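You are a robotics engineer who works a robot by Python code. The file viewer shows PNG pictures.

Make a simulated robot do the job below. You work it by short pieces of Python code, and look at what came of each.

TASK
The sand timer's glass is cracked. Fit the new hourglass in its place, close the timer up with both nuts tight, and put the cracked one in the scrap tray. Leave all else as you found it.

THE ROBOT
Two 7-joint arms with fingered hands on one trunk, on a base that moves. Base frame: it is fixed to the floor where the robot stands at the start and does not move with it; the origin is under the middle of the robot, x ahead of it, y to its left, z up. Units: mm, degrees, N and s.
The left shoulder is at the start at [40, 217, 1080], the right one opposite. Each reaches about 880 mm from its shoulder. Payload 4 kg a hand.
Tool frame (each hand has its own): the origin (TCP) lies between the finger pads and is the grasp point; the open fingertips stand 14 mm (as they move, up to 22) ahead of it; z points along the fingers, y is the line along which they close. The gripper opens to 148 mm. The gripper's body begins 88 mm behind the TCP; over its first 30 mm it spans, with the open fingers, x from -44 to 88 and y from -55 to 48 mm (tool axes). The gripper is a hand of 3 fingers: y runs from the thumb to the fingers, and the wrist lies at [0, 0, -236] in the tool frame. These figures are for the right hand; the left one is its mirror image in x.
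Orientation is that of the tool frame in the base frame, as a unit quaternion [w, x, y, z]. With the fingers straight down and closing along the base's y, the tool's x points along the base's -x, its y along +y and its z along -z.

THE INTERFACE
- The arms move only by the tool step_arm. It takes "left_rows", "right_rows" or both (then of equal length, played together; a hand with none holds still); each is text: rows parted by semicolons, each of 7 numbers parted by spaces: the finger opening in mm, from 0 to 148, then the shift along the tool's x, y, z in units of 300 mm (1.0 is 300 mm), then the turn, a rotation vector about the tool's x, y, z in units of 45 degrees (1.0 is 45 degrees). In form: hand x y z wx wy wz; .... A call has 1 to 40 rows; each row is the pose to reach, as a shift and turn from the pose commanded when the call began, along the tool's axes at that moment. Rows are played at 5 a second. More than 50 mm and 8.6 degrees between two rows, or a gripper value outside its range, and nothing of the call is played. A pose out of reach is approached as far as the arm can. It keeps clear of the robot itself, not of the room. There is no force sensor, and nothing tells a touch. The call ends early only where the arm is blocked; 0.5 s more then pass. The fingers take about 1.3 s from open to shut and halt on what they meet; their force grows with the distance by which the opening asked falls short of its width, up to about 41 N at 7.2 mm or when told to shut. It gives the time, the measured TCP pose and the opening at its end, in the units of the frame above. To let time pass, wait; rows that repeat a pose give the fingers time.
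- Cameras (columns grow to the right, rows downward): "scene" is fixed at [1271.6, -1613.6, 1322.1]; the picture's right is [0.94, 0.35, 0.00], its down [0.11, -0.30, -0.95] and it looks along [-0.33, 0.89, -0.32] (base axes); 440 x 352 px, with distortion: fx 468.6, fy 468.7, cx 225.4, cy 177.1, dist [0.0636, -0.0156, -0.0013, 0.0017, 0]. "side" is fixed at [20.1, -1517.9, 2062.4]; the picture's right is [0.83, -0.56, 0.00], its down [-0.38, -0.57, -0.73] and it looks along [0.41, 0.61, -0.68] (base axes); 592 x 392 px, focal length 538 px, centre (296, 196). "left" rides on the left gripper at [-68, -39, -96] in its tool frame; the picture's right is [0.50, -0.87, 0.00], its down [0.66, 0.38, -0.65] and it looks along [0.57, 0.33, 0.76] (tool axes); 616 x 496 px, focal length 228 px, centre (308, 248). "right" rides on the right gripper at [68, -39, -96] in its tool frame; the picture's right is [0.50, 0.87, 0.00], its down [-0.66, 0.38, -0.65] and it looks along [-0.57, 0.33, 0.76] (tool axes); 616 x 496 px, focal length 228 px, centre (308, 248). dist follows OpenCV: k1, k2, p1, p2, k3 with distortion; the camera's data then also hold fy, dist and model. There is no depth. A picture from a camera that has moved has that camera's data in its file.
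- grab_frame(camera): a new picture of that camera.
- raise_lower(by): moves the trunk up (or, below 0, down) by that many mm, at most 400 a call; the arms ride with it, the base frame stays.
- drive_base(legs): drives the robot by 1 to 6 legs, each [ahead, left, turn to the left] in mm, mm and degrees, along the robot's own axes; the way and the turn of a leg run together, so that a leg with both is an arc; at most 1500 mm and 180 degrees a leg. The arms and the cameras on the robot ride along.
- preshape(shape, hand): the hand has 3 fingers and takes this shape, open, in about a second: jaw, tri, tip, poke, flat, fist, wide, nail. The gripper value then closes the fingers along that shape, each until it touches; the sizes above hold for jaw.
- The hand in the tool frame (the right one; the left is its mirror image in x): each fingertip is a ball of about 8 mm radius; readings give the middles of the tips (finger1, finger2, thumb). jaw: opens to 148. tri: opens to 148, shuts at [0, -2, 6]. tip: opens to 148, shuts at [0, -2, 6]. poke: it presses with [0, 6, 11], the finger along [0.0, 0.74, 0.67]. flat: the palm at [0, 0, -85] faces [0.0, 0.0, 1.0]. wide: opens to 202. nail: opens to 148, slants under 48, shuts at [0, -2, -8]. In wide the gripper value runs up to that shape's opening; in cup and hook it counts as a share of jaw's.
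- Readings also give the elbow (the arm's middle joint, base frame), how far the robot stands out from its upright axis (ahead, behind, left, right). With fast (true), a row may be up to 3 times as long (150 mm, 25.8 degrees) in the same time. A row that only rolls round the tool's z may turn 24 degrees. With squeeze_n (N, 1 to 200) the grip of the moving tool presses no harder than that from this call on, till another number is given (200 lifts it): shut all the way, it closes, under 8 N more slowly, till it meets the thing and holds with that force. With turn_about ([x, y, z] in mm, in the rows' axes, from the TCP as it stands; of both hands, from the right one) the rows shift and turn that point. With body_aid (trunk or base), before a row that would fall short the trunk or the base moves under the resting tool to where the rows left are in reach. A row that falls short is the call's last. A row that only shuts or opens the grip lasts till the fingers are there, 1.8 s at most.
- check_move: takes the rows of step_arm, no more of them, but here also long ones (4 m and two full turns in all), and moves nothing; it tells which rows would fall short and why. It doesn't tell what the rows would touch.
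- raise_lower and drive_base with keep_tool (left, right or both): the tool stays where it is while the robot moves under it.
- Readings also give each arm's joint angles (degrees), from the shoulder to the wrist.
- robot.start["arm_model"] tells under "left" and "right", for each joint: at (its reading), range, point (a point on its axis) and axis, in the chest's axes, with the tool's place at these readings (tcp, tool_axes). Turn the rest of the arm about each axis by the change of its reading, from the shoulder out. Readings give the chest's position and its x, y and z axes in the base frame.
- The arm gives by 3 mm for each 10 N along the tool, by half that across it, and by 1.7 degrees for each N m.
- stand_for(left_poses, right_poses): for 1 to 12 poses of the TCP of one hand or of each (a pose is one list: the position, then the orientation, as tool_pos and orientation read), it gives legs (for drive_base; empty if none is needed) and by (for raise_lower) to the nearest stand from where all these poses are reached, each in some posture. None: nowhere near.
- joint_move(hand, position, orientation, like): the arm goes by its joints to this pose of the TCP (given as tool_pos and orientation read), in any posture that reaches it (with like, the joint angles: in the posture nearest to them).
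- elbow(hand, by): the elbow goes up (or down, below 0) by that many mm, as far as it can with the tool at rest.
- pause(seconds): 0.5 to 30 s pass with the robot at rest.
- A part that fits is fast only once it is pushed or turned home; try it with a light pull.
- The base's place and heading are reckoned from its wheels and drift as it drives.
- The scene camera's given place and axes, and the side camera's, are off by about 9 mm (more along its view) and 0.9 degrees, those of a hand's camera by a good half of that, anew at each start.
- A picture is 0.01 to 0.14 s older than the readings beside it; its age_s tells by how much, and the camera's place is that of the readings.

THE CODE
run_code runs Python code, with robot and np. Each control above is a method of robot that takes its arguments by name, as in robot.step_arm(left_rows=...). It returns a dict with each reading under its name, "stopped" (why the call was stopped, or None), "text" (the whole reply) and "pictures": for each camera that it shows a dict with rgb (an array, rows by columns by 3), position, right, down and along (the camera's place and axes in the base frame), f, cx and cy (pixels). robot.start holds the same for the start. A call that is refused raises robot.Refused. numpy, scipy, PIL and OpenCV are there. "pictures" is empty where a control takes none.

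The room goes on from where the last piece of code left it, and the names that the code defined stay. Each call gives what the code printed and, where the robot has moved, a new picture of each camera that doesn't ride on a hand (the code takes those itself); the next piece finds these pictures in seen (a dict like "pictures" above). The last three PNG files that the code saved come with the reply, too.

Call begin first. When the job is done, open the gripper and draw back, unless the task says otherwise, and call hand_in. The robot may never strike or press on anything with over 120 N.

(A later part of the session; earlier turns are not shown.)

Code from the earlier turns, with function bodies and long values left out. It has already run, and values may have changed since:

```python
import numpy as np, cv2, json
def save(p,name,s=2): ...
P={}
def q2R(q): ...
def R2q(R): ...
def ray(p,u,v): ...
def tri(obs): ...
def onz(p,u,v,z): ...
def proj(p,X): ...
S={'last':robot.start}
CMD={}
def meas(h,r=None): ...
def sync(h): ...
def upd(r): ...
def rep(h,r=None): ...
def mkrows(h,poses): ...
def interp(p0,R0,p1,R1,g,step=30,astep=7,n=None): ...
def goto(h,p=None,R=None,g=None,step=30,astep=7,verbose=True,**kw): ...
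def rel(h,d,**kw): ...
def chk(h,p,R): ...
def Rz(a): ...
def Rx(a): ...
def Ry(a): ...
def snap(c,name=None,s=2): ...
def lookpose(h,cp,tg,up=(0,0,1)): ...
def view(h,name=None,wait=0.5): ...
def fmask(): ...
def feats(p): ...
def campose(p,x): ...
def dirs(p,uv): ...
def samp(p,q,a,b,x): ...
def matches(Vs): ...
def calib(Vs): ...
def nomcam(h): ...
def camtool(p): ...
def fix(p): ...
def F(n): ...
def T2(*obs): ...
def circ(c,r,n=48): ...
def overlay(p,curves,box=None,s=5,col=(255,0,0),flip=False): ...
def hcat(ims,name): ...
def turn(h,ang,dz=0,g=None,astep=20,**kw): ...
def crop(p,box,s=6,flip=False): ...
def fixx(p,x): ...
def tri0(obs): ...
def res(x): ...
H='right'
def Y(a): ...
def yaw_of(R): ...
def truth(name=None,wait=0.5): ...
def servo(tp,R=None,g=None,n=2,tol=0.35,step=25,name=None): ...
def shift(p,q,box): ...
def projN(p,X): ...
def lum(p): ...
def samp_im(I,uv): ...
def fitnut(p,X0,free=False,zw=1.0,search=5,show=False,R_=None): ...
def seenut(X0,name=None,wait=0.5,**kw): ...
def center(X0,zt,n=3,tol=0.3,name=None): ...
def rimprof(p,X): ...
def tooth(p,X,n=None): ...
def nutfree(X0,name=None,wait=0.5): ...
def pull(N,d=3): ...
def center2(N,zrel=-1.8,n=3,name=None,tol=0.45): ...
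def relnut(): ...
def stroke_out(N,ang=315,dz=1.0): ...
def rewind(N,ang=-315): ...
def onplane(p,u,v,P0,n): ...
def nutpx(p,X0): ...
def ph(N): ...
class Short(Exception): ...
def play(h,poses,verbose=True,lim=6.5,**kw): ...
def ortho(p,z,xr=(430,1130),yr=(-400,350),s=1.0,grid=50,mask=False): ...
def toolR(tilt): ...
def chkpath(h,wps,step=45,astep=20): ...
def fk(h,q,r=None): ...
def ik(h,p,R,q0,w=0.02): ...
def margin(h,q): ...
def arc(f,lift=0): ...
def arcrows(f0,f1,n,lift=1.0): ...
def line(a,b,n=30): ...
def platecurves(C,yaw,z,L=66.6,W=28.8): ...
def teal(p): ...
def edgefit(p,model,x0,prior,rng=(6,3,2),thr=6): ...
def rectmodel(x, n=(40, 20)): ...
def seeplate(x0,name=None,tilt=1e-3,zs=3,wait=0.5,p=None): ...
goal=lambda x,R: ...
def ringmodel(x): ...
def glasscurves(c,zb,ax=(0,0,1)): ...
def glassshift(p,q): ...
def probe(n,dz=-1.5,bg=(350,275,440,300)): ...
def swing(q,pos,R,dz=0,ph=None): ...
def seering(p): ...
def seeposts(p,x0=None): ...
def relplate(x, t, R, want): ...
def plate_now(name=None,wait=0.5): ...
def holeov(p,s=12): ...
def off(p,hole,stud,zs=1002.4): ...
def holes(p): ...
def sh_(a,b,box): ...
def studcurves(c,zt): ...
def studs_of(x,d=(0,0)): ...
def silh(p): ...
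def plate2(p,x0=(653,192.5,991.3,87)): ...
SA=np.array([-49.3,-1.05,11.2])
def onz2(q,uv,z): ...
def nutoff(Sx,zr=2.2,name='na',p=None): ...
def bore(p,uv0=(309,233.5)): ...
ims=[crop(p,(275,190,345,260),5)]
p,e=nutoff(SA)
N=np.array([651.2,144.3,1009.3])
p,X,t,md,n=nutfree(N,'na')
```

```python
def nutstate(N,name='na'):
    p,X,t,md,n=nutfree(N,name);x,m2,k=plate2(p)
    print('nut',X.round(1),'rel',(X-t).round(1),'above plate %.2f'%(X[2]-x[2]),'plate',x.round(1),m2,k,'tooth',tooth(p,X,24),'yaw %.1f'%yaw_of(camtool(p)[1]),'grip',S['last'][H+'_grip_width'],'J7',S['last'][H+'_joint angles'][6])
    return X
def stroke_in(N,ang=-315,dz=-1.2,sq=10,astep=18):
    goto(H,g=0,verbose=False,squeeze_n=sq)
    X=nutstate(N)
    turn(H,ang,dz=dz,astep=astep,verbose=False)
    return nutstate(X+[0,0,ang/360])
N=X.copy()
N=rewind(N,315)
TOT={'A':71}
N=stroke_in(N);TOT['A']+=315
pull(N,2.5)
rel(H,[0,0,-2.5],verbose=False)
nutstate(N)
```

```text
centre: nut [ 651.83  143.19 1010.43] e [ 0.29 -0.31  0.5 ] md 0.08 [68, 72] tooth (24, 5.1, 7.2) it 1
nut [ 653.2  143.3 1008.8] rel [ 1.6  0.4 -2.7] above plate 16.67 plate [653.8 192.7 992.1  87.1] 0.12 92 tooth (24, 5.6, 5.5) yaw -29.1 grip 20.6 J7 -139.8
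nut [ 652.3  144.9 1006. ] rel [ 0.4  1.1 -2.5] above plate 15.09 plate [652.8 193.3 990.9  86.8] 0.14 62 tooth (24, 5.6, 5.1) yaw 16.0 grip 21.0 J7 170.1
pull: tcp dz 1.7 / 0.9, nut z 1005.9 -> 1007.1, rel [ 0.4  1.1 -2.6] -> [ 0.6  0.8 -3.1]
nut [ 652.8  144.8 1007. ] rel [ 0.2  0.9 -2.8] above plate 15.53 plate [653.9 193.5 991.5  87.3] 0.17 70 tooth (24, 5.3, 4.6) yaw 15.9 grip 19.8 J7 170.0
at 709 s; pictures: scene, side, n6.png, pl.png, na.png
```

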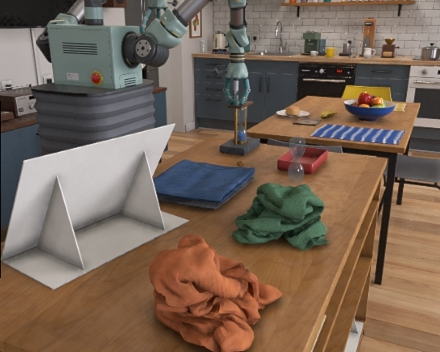

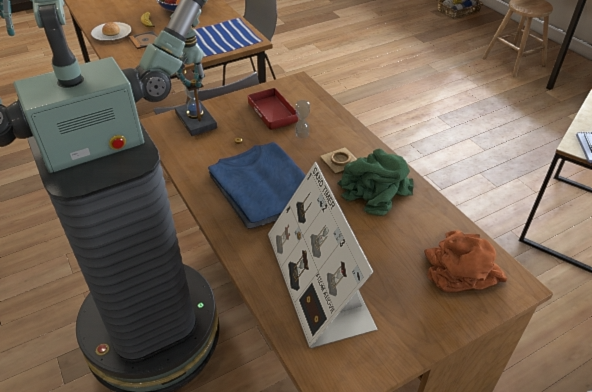

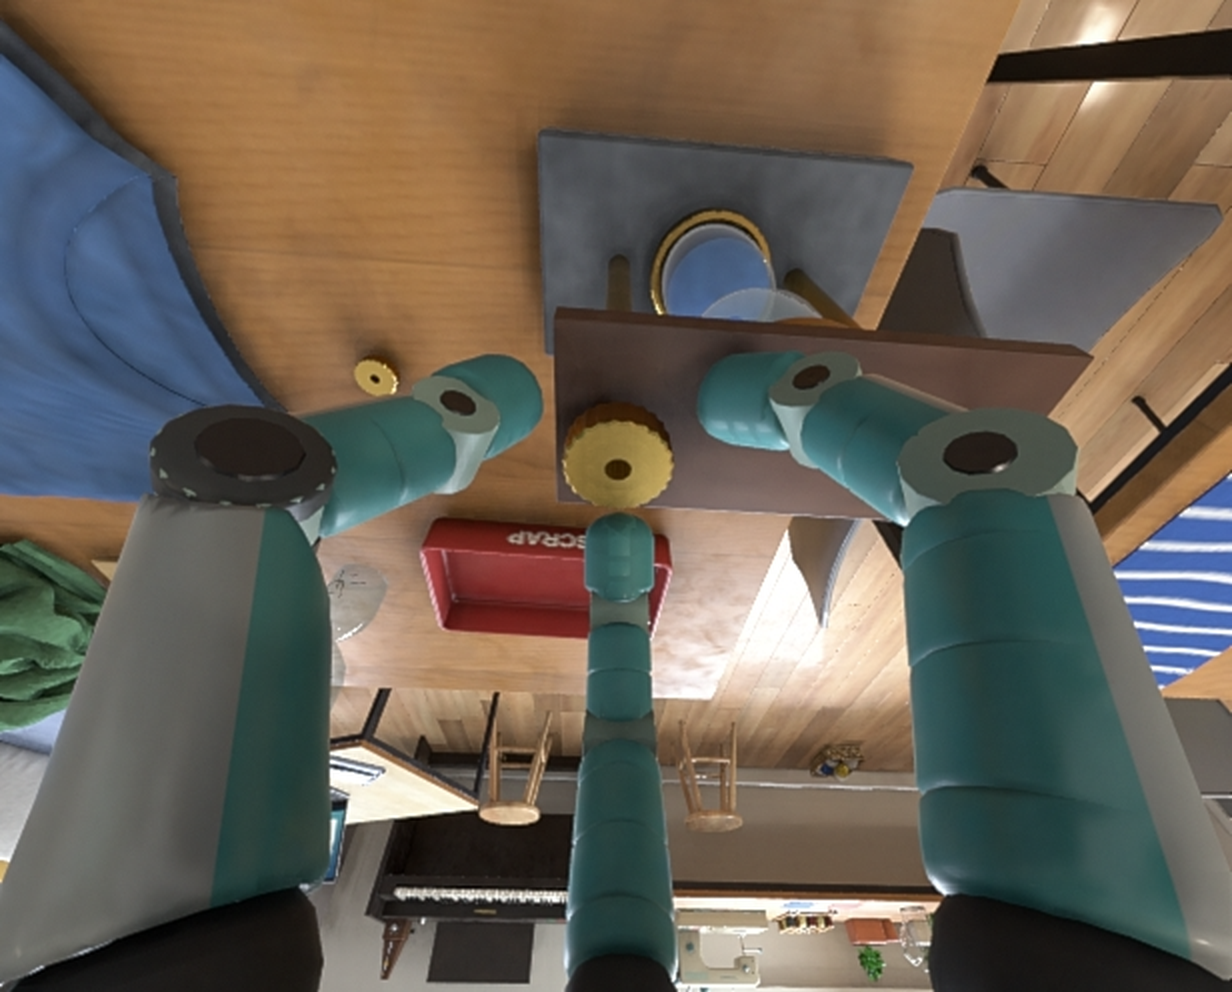

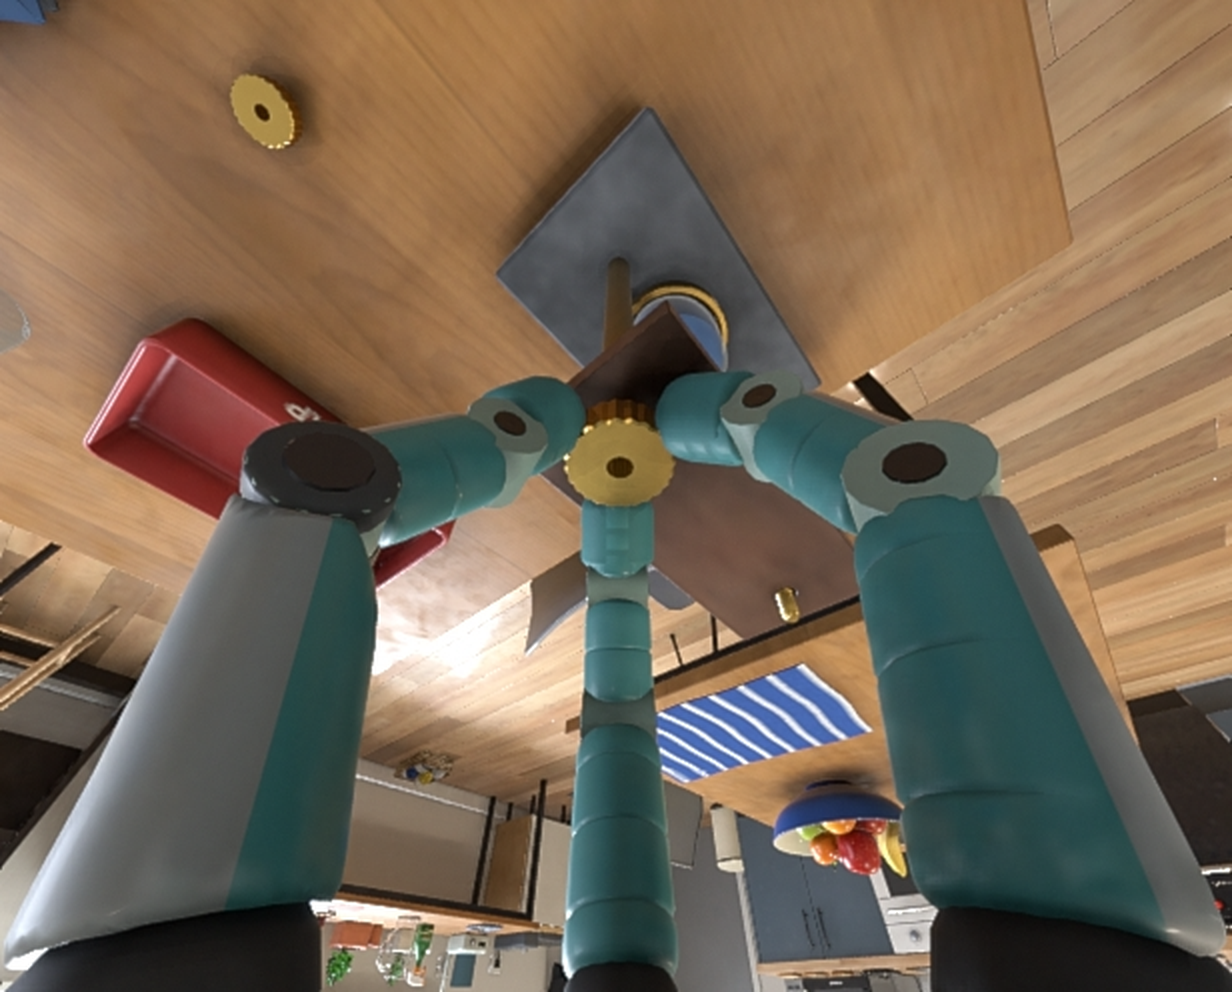

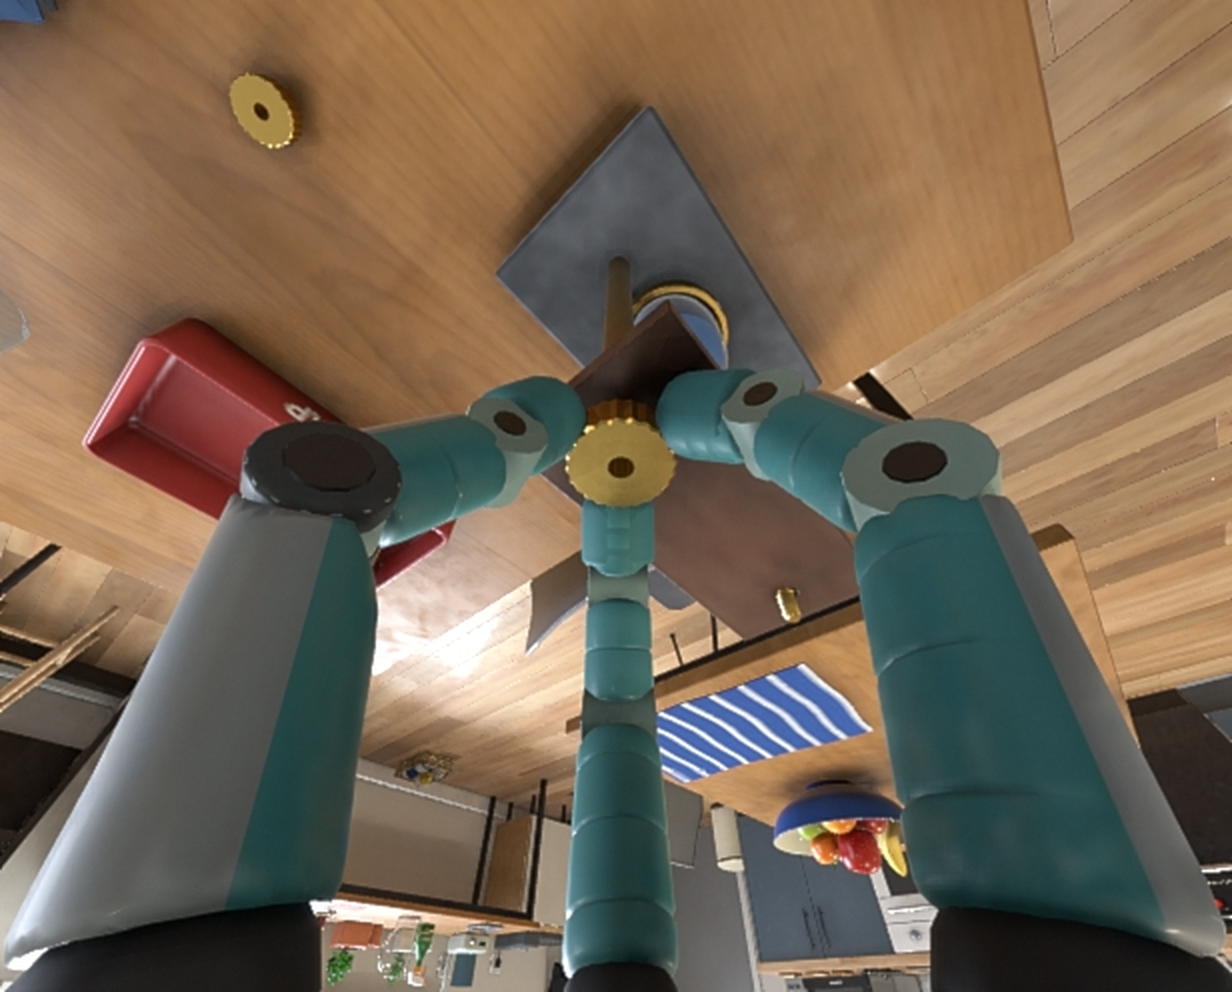

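```python
for i in range(2):
    N=rewind(N,315)
    N=stroke_in(N,dz=-1.0);TOT['A']+=315
print(TOT)
```

```text
centre: nut [ 651.59  143.83 1008.24] e [-0.06  0.35  0.06] md 0.09 [67, 72] tooth (24, 5.4, 8.0) it 0
nut [ 652.6  143.8 1006.9] rel [ 0.9  0.5 -2.9] above plate 15.62 plate [653.2 193.2 991.3  87. ] 0.14 95 tooth (24, 5.2, 5.1) yaw -29.1 grip 21.7 J7 -139.9
nut [ 652.1  145.5 1006.5] rel [ 0.4  0.8 -2.2] above plate 14.77 plate [653.2 194.3 991.7  87.2] 0.16 68 tooth (24, 6.2, 4.8) yaw 16.1 grip 21.0 J7 171.7
centre: nut [ 651.91  144.87 1007.64] e [-0.26  0.33  0.2 ] md 0.13 [72, 72] tooth (24, 6.4, 8.7) it 1
nut [ 652.6  144.8 1007. ] rel [ 0.4  0.7 -1.9] above plate 15.04 plate [653.3 194.3 991.9  87.1] 0.11 96 tooth (24, 6.3, 6.1) yaw -28.9 grip 20.5 J7 -139.7
nut [ 652.3  144.1 1004.8] rel [-0.3  0.5 -1.8] above plate 14.54 plate [653.9 193.2 990.2  87. ] 0.15 67 tooth (24, 8.1, 6.8) yaw 16.1 grip 20.8 J7 171.4
{'A': 1016}
at 734 s; pictures: scene, side, n6.png, na.png
```

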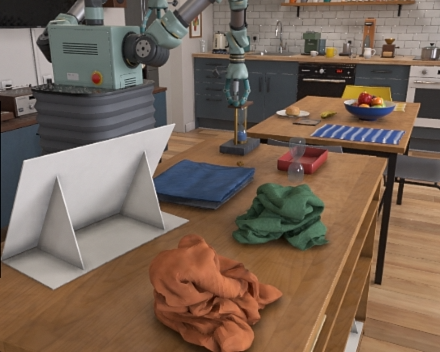

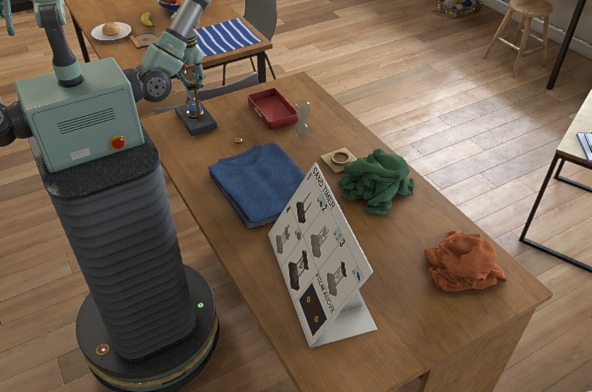

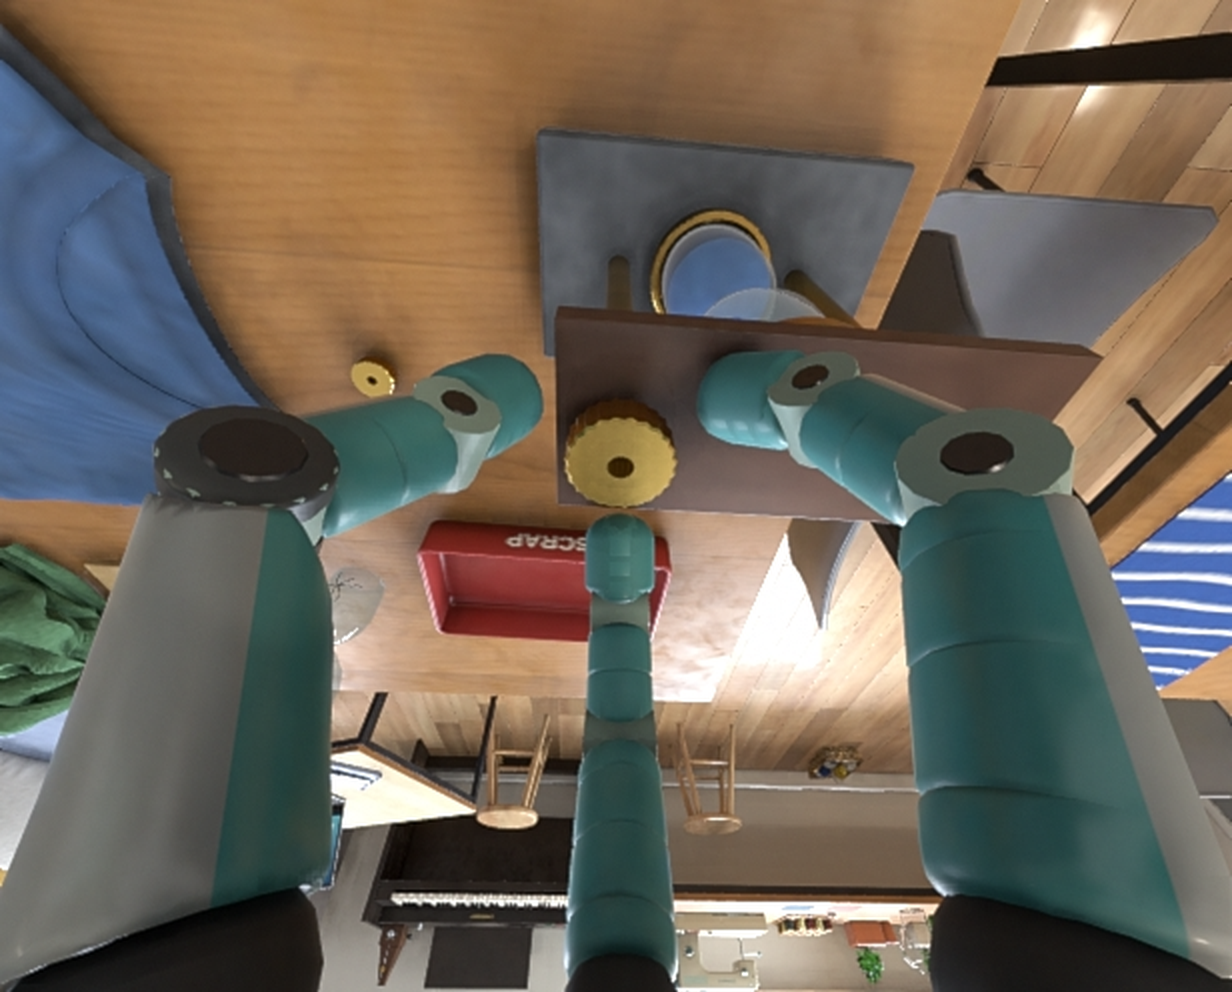

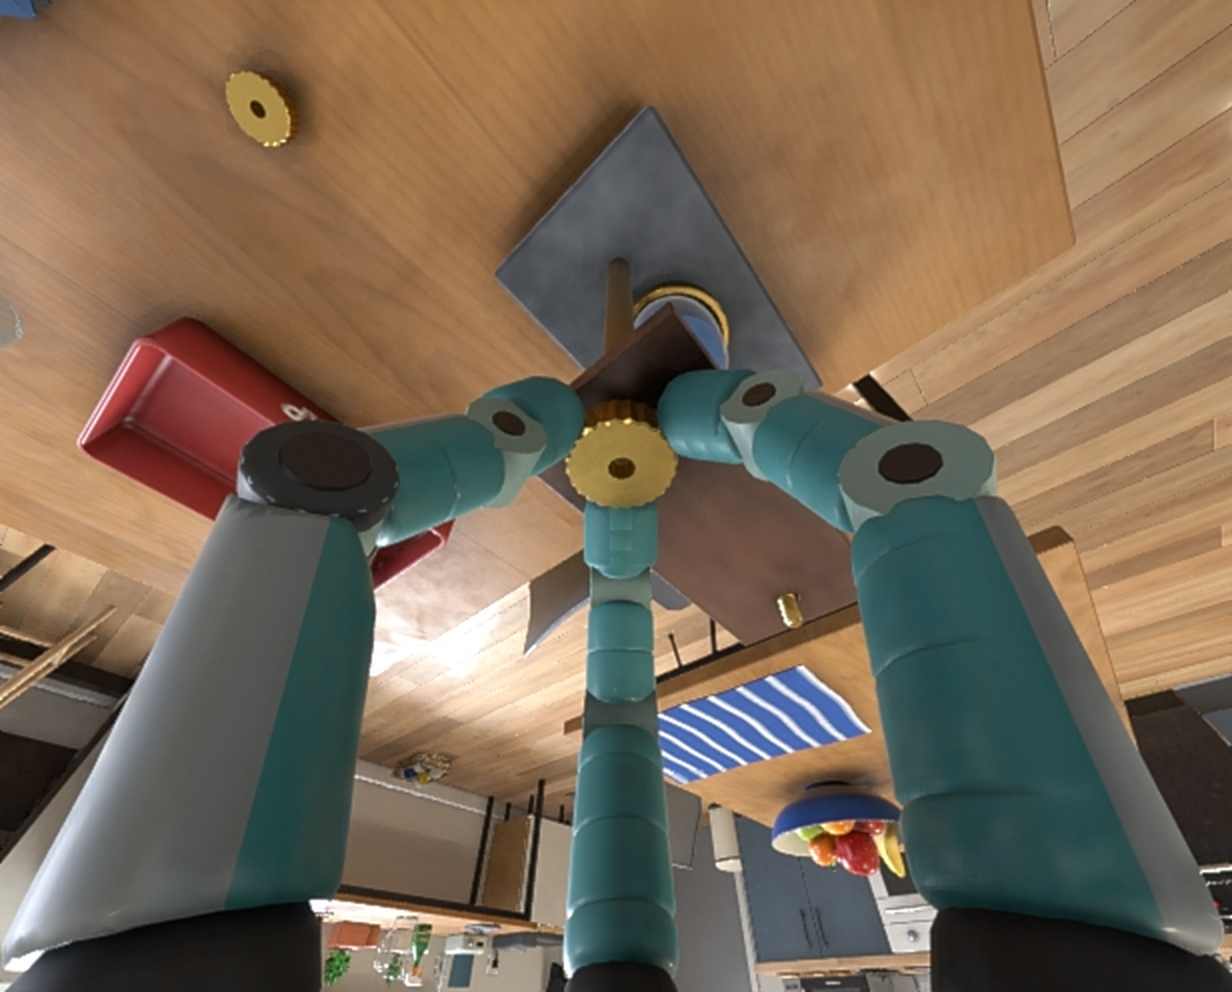

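```python
def steps_in(N,key,steps,stop=True):
    p,X,t,md,n=nutfree(N);a0=tooth(p,X,24)[1];y0=yaw_of(camtool(p)[1]);x0=plate2(p)[0]
    for s in steps:
        turn(H,-s,dz=-s/360,astep=12,verbose=False)
        p,X,t,md,n=nutfree(X,'na');a=tooth(p,X,24)[1];y=yaw_of(camtool(p)[1]);x,m2,k=plate2(p)
        dy=(y-y0+180)%360-180;lag=((a-a0)-dy+7.5)%15-7.5;TOT[key]+=s
        print('tot %.0f hand %.1f phase %.1f->%.1f lag %.1f | above %.1f plate %s | rel %s grip %s J7 %s'%(TOT[key],dy,a0,a,lag,X[2]-x[2],x.round(1),(X-t).round(1),S['last'][H+'_grip_width'],S['last'][H+'_joint angles'][6]))
        a0,y0=a,y
        if stop and (abs(lag)>2.5 or abs(dy+s)>2.5 or abs(x[3]-87)>1.5): print('resistance');break
    return X
N=rewind(N,315)
goto(H,g=0,verbose=False,squeeze_n=10)
N=steps_in(N,'A',[112.5,52.5,37.5,37.5,37.5,37.5])
```

```text
centre: nut [ 651.32  143.79 1004.87] e [0.49 0.34 0.03] md 0.13 [72, 72] tooth (24, 7.6, 7.7) it 0
tot 1128 hand -113.0 phase 7.6->1.3 lag 1.7 | above 16.7 plate [651.6 193.1 991.6  87. ] | rel [1.  1.  0.4] grip 21.7 J7 -26.9
tot 1181 hand -52.6 phase 1.3->4.7 lag -4.0 | above 12.9 plate [652.7 193.4 991.7  87. ] | rel [-1.1 -1.2 -2.7] grip 23.0 J7 25.2
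resistance
at 746 s; pictures: scene, side, n6.png, na.png
```

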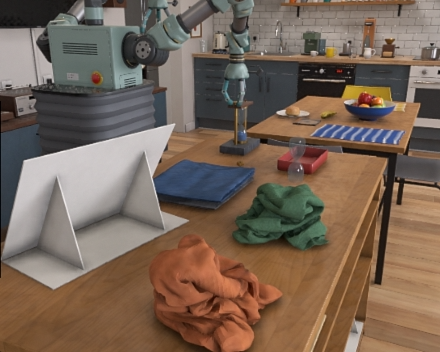

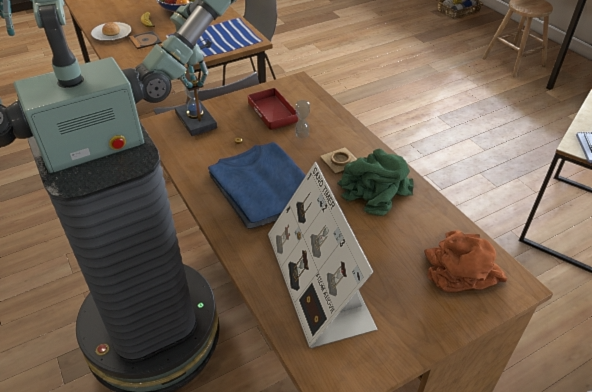

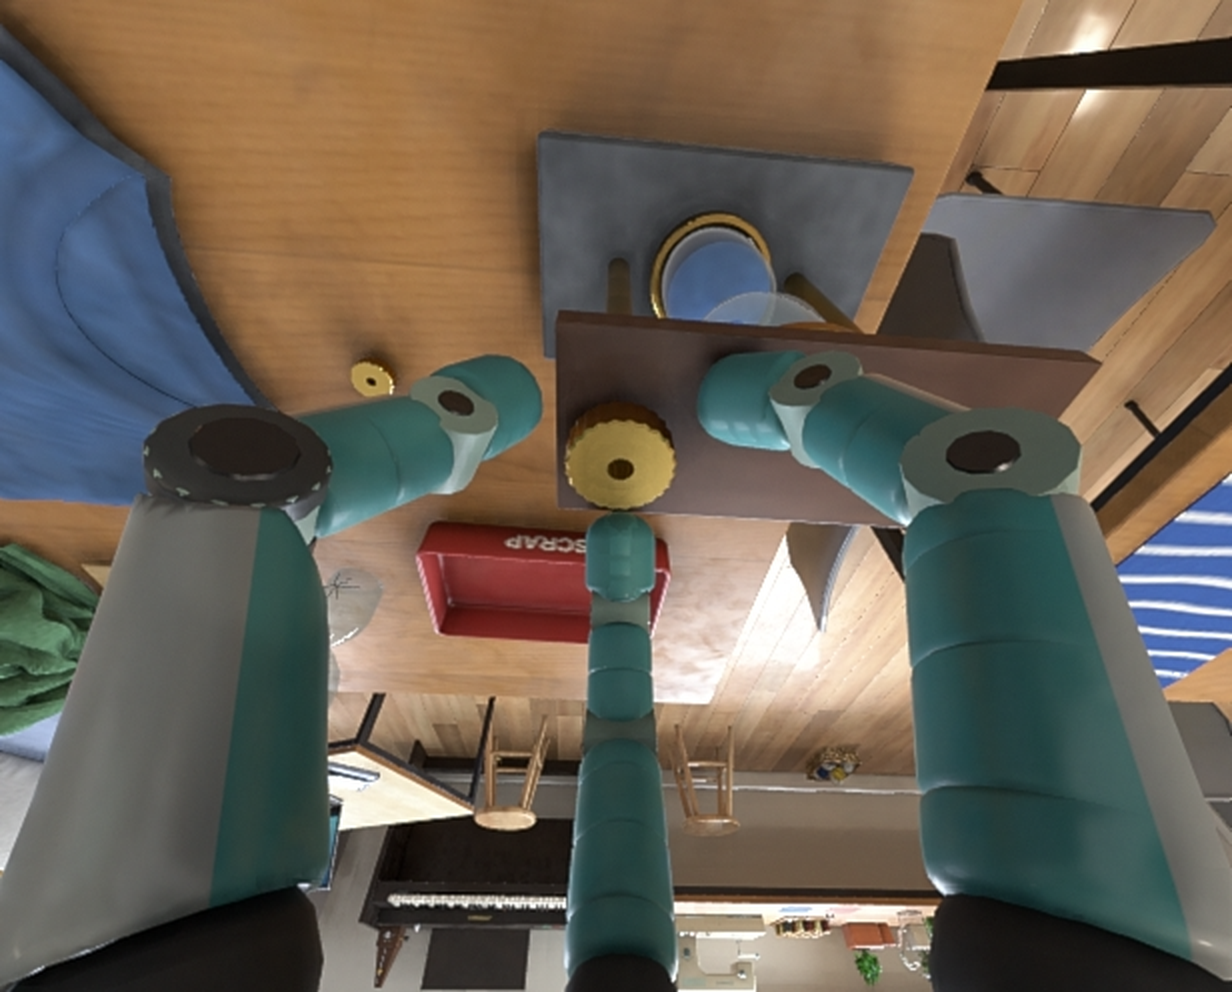

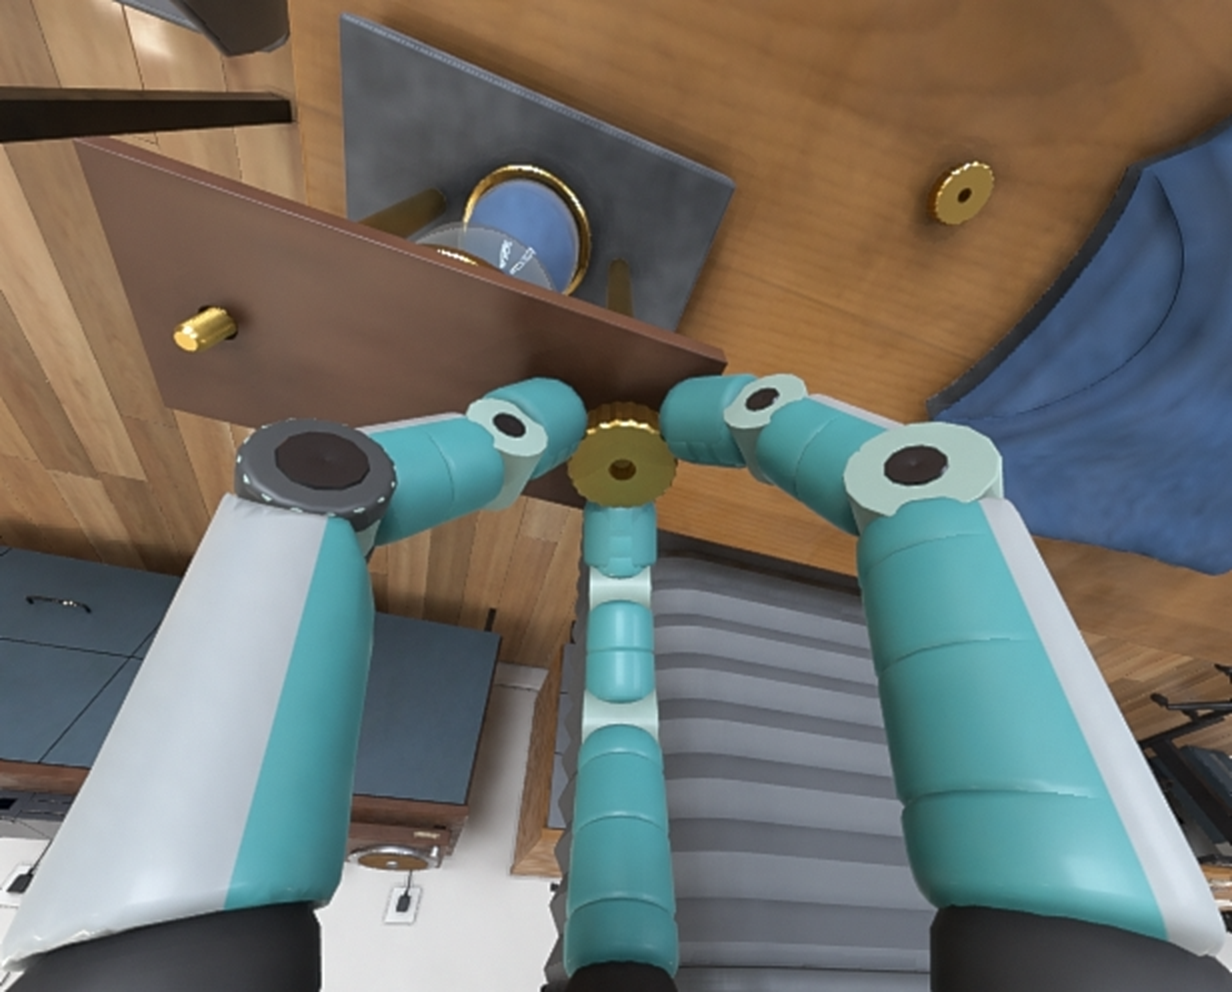

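```python
N=steps_in(np.array([651.5,144,1005.3]),'A',[37.5,37.5,37.5,22.5,7.5,7.5],stop=False)
```

```text
tot 1218 hand -37.0 phase 3.6->1.9 lag 5.3 | above 12.3 plate [653.4 194.1 991.2  87. ] | rel [-1.7 -0.4 -3.3] grip 23.1 J7 62.3
tot 1256 hand -37.6 phase 1.9->9.6 lag 0.3 | above 12.5 plate [652.9 194.1 991.3  87. ] | rel [-1.6  0.9 -3. ] grip 23.4 J7 99.7
tot 1294 hand -37.2 phase 9.6->0.5 lag -1.9 | above 11.9 plate [653.6 193.7 992.2  87.1] | rel [-0.8  1.6 -3.3] grip 22.6 J7 136.2
tot 1316 hand -22.8 phase 0.5->8.8 lag 1.1 | above 12.7 plate [652.2 193.8 991.7  87. ] | rel [-0.3  1.4 -2.7] grip 22.7 J7 158.7
tot 1324 hand -7.4 phase 8.8->1.3 lag -0.1 | above 13.1 plate [652.5 194.1 992.5  86.9] | rel [-0.3  1.2 -2.3] grip 22.7 J7 165.6
tot 1331 hand -7.5 phase 1.3->8.6 lag -0.2 | above 13.3 plate [653.2 194.3 991.3  87.2] | rel [-0.1  1.2 -2.4] grip 22.7 J7 172.7
at 756 s; pictures: scene, side, na.png
```

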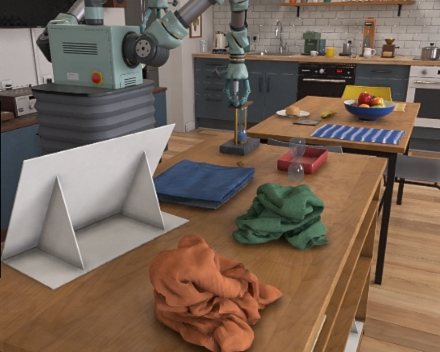

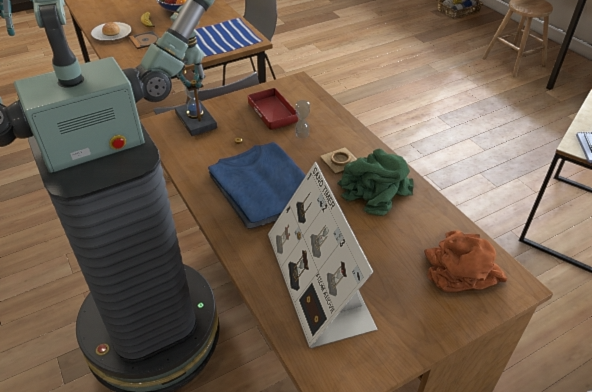

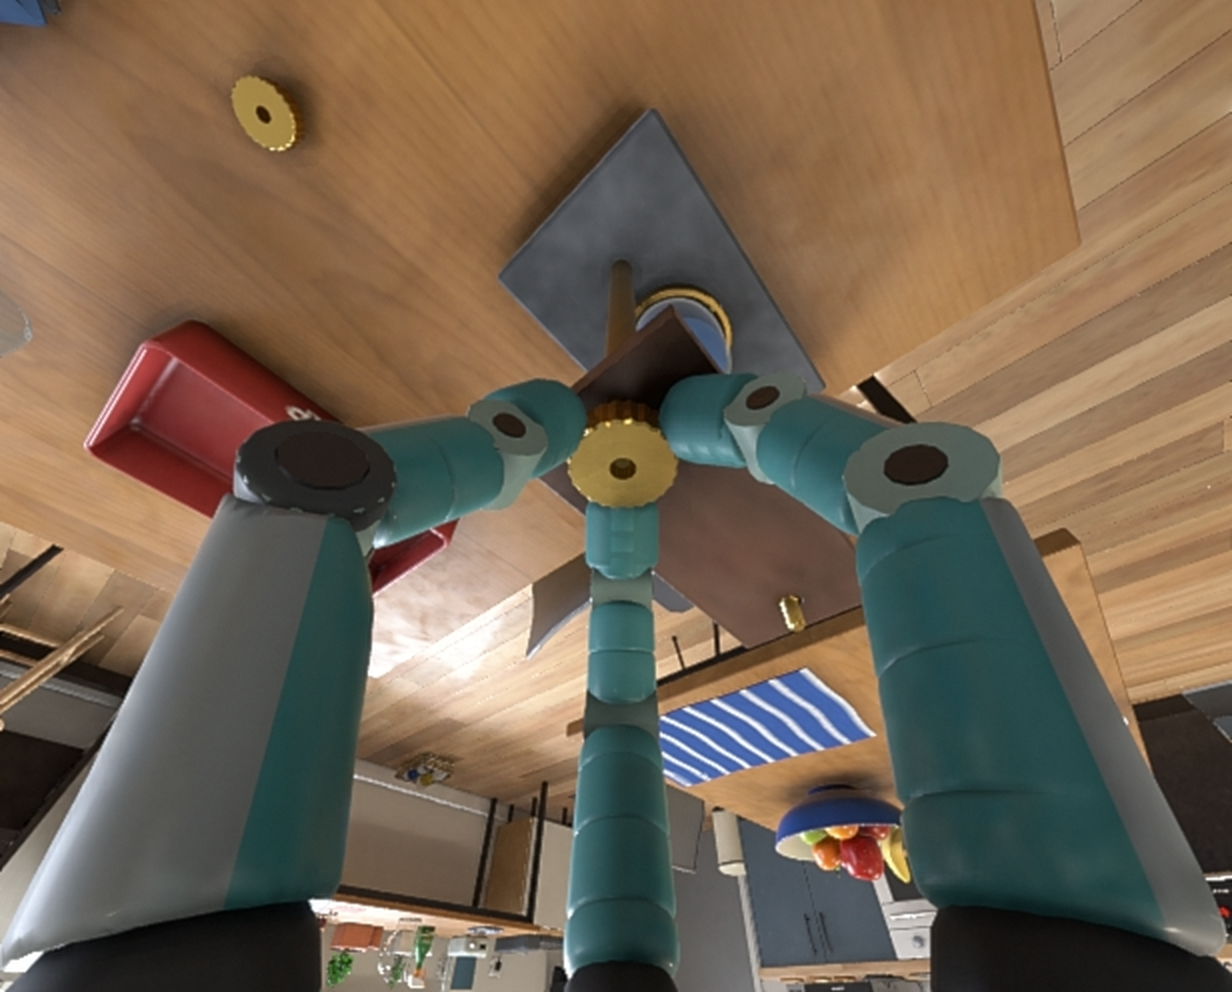

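```python
N=rewind(N,315)
goto(H,g=0,verbose=False,squeeze_n=10)
N=steps_in(N,'A',[37.5,22.5,22.5,22.5,22.5,22.5,22.5,22.5])
```

```text
centre: nut [ 651.05  144.25 1005.61] e [0.08 0.17 0.2 ] md 0.1 [72, 72] tooth (24, 8.4, 8.7) it 0
tot 1368 hand -37.4 phase 8.3->4.4 lag 3.5 | above 14.0 plate [653.2 190.9 991.6  87. ] | rel [ 1.3  0.  -1.2] grip 26.1 J7 -101.9
resistance
at 765 s; pictures: scene, side, n6.png, na.png
```

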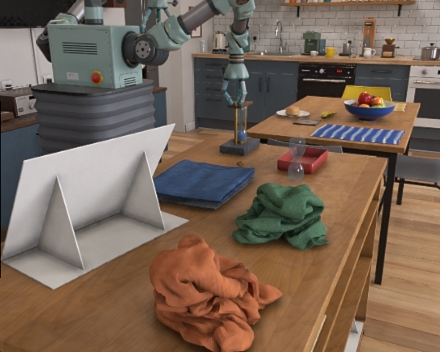

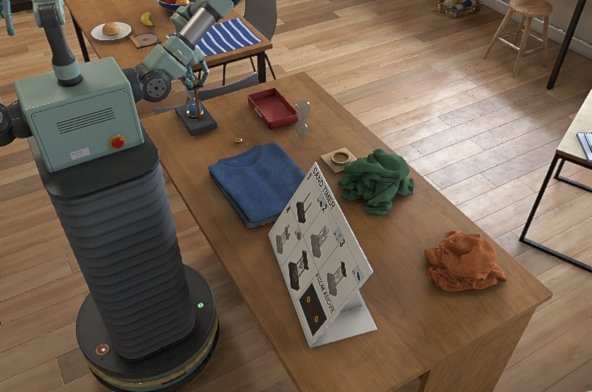

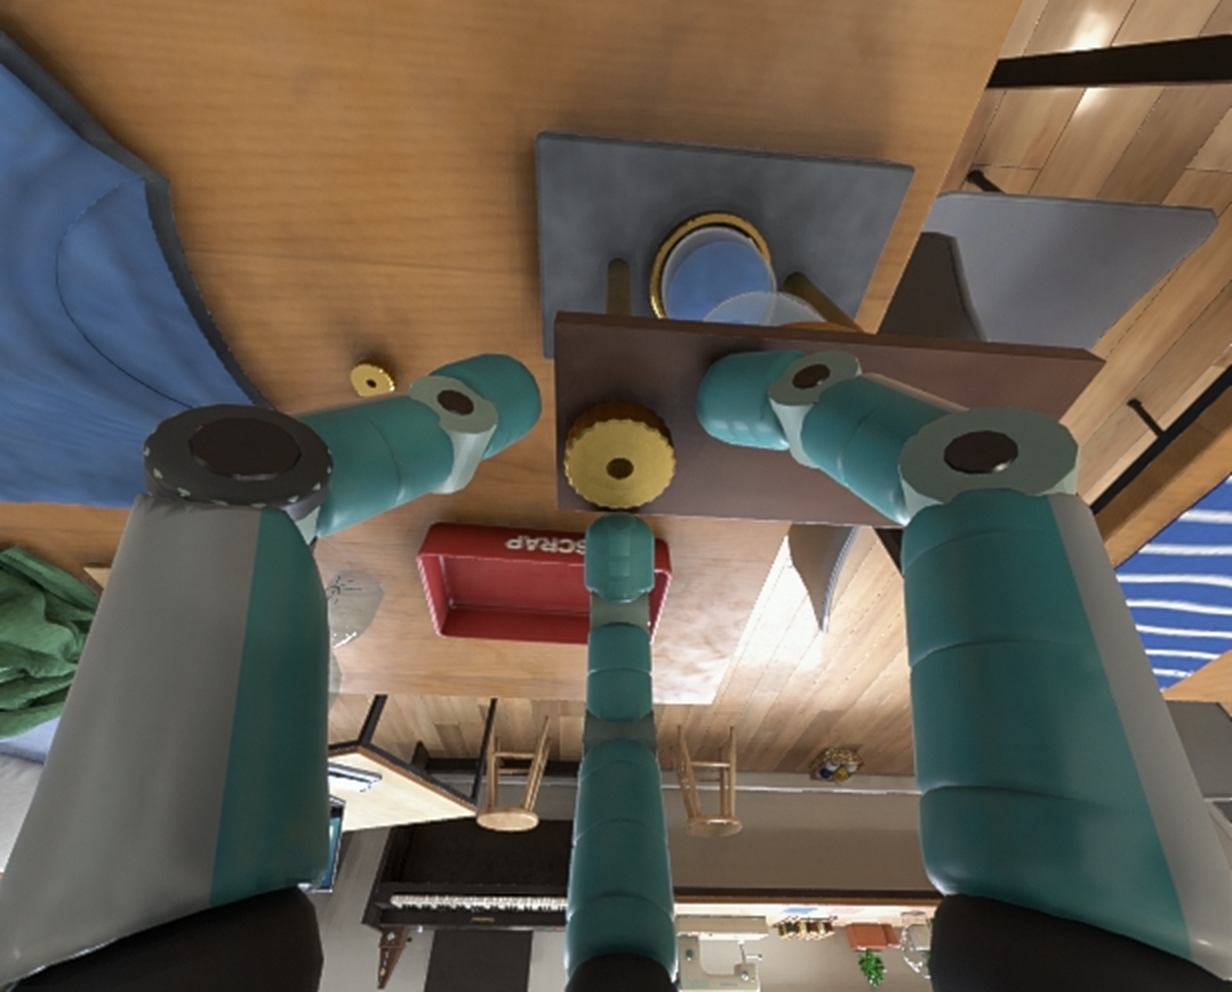

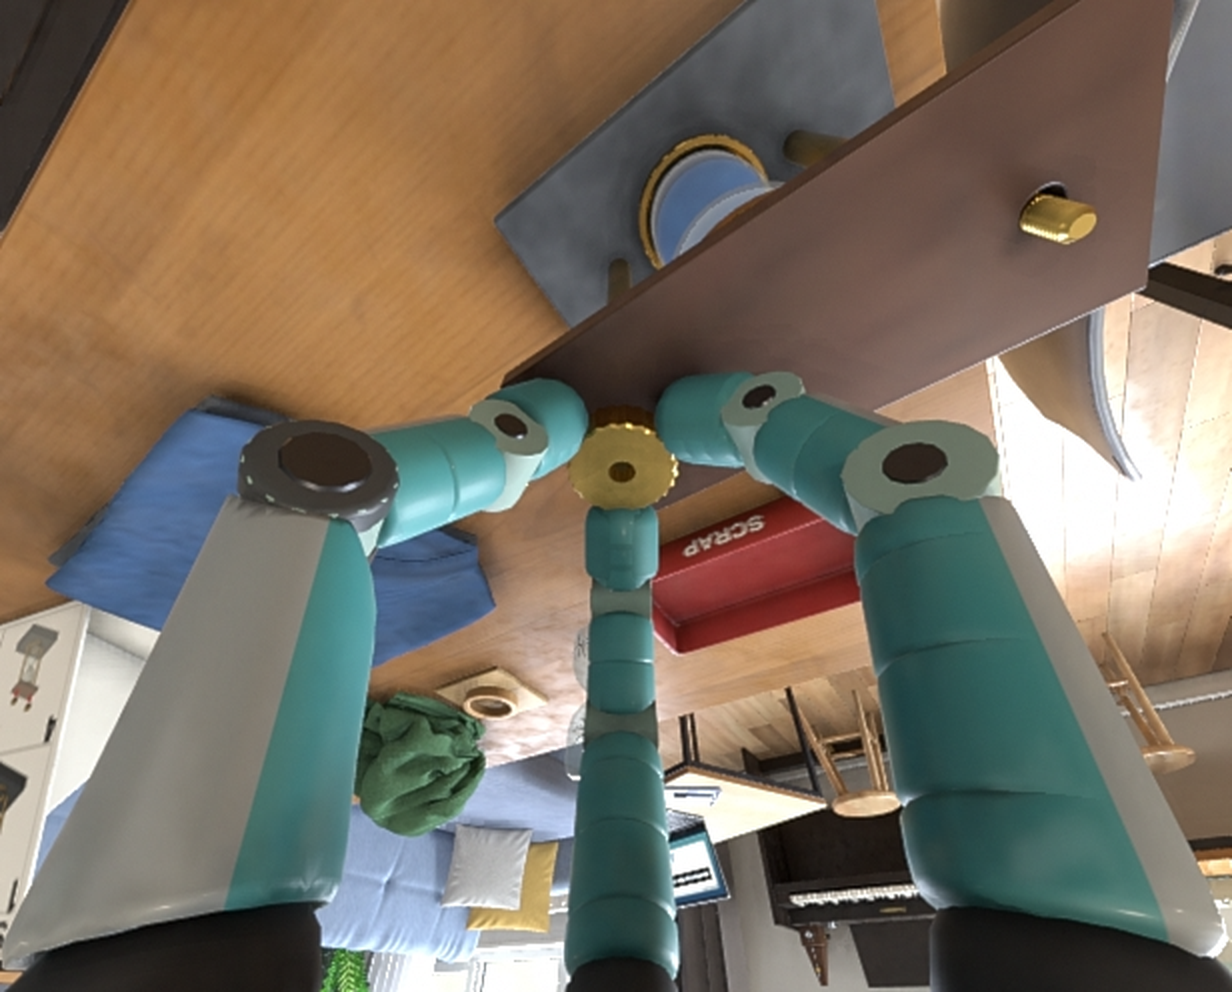

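```python
N=steps_in(N,'A',[7.5,7.5,22.5,7.5,7.5,7.5,7.5,7.5,7.5],stop=False);print(P['na']['tips'])
```

```text
tot 1376 hand -7.2 phase 5.3->13.8 lag 0.7 | above 14.0 plate [653.  193.  991.7  87. ] | rel [ 1.  -0.1 -1.4] grip 25.4 J7 -94.5
tot 1384 hand -7.9 phase 13.8->6.1 lag 0.2 | above 14.5 plate [653.3 192.3 991.2  87. ] | rel [ 0.5 -0.2 -0.9] grip 26.6 J7 -87.2
tot 1406 hand -22.4 phase 6.1->1.0 lag 2.3 | above 15.1 plate [652.2 194.7 991.9  86.9] | rel [ 0.3  0.6 -0.2] grip 25.1 J7 -65.0
tot 1414 hand -7.7 phase 1.0->8.7 lag 0.4 | above 15.1 plate [652.4 193.6 991.8  86.9] | rel [ 0.7  0.5 -0.1] grip 25.8 J7 -57.0
tot 1421 hand -7.2 phase 8.7->1.2 lag -0.3 | above 14.5 plate [653.8 192.7 991.6  86.8] | rel [ 0.7  0.2 -0.7] grip 25.5 J7 -50.0
tot 1428 hand -7.7 phase 1.2->7.6 lag -0.9 | above 15.0 plate [651.9 193.7 992.7  86.8] | rel [ 0.3  0.3 -0.3] grip 26.3 J7 -41.9
tot 1436 hand -7.6 phase 7.6->2.0 lag 2.0 | above 15.6 plate [652.7 194.8 991.6  86.8] | rel [ 0.5 -0.1 -0.2] grip 25.1 J7 -34.6
tot 1444 hand -7.1 phase 2.0->9.9 lag -0.0 | above 15.5 plate [653.7 193.2 991.   86.8] | rel [ 0.7 -0.2 -0.2] grip 25.0 J7 -27.3
tot 1451 hand -7.7 phase 9.9->3.6 lag 1.4 | above 15.8 plate [653.  192.9 991.4  86.8] | rel [ 0.7 -0.4 -0.2] grip 24.5 J7 -19.6
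[[ 17.2   8.8   5.7]
 [-17.9  10.9   3.6]
 [ -0.3 -18.2   5.1]]
at 778 s; pictures: scene, side, na.png
```

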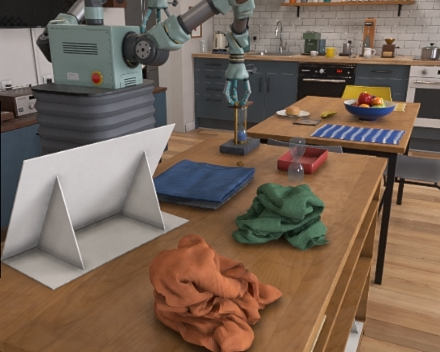

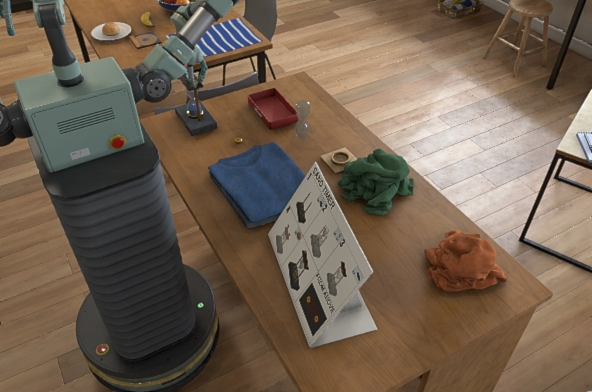

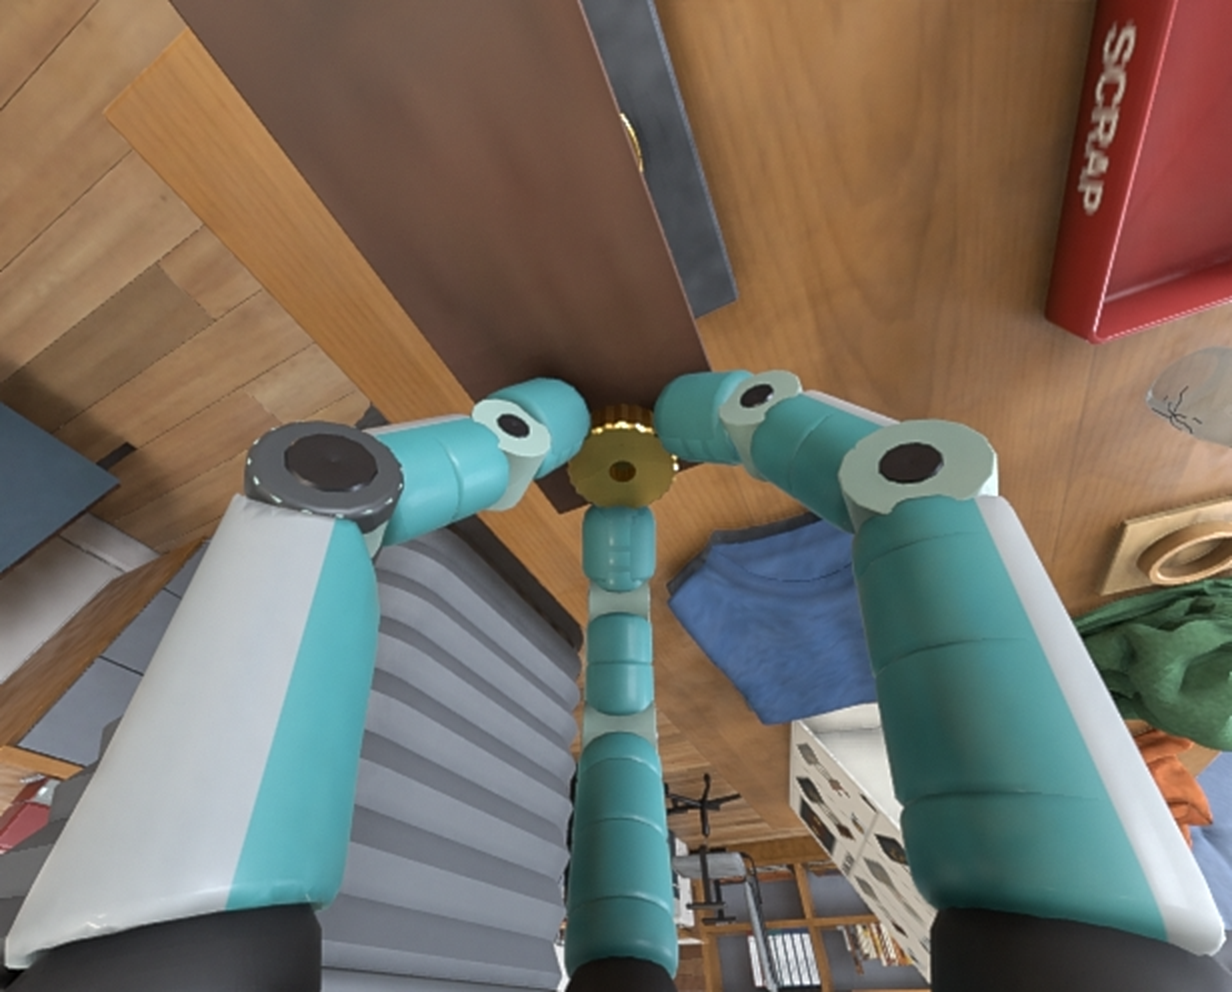

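```python
def rewind2(N,zrel=-3.0,yaw=331,dz=0):
    goto(H,g=44,verbose=False)
    ang=(yaw-yaw_of(CMD[H][1]))%360
    if ang>330: ang-=360
    turn(H,ang,dz=dz,astep=23,verbose=False)
    return center2(N,zrel=zrel,n=4,tol=0.55,name='n6')
N=rewind2(np.array([651.3,144,1005.2]),dz=1.3)
goto(H,g=0,verbose=False,squeeze_n=10);upd(robot.pause(seconds=1))
nutstate(N);print(P['na']['tips'])
N=steps_in(N,'A',[7.5,7.5,22.5,22.5,22.5,22.5],stop=False);print(P['na']['tips'])
```

```text
centre: nut [ 651.49  144.66 1005.74] e [-0.38  0.17 -0.13] md 0.11 [72, 72] tooth (24, 2.1, 8.5) it 1
nut [ 652.   144.7 1005.2] rel [ 0.1 -0.  -3.3] above plate 13.14 plate [653.3 194.4 992.   86.6] 0.12 95 tooth (24, 1.8, 5.4) yaw -29.1 grip 24.9 J7 -140.2
[[ 17.1   8.8   6.2]
 [-14.2   8.7   4.9]
 [  0.2 -18.2   5.7]]
tot 1458 hand -7.3 phase 1.8->14.5 lag 5.0 | above 13.7 plate [653.3 192.9 989.9  86.6] | rel [-0.   0.1 -2.9] grip 24.9 J7 -132.2
tot 1466 hand -7.1 phase 14.5->6.1 lag -1.3 | above 14.2 plate [654.2 193.3 991.9  86.6] | rel [-0.3 -0.2 -2.6] grip 24.5 J7 -125.5
tot 1488 hand -22.6 phase 6.1->1.5 lag 3.0 | above 14.2 plate [653.2 193.4 991.9  86.6] | rel [-0.6  0.  -2.2] grip 24.5 J7 -102.7
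tot 1511 hand -22.6 phase 1.5->1.9 lag -7.0 | above 15.7 plate [653.6 192.4 990.9  86.5] | rel [-0.8  0.7 -0.8] grip 24.4 J7 -79.7
tot 1534 hand -22.4 phase 1.9->12.6 lag 3.1 | above 15.0 plate [653.6 192.4 991.7  86.5] | rel [-0.6  1.5 -0.9] grip 24.9 J7 -57.8
tot 1556 hand -22.6 phase 12.6->9.9 lag 4.9 | above 14.6 plate [653.8 193.5 991.1  86.4] | rel [-0.8  0.3 -0.9] grip 25.3 J7 -34.4
[[ 15.9   8.9   5.9]
 [-13.6  12.2   4.8]
 [  0.  -19.5   4.5]]
at 794 s; pictures: scene, side, n6.png, na.png
```

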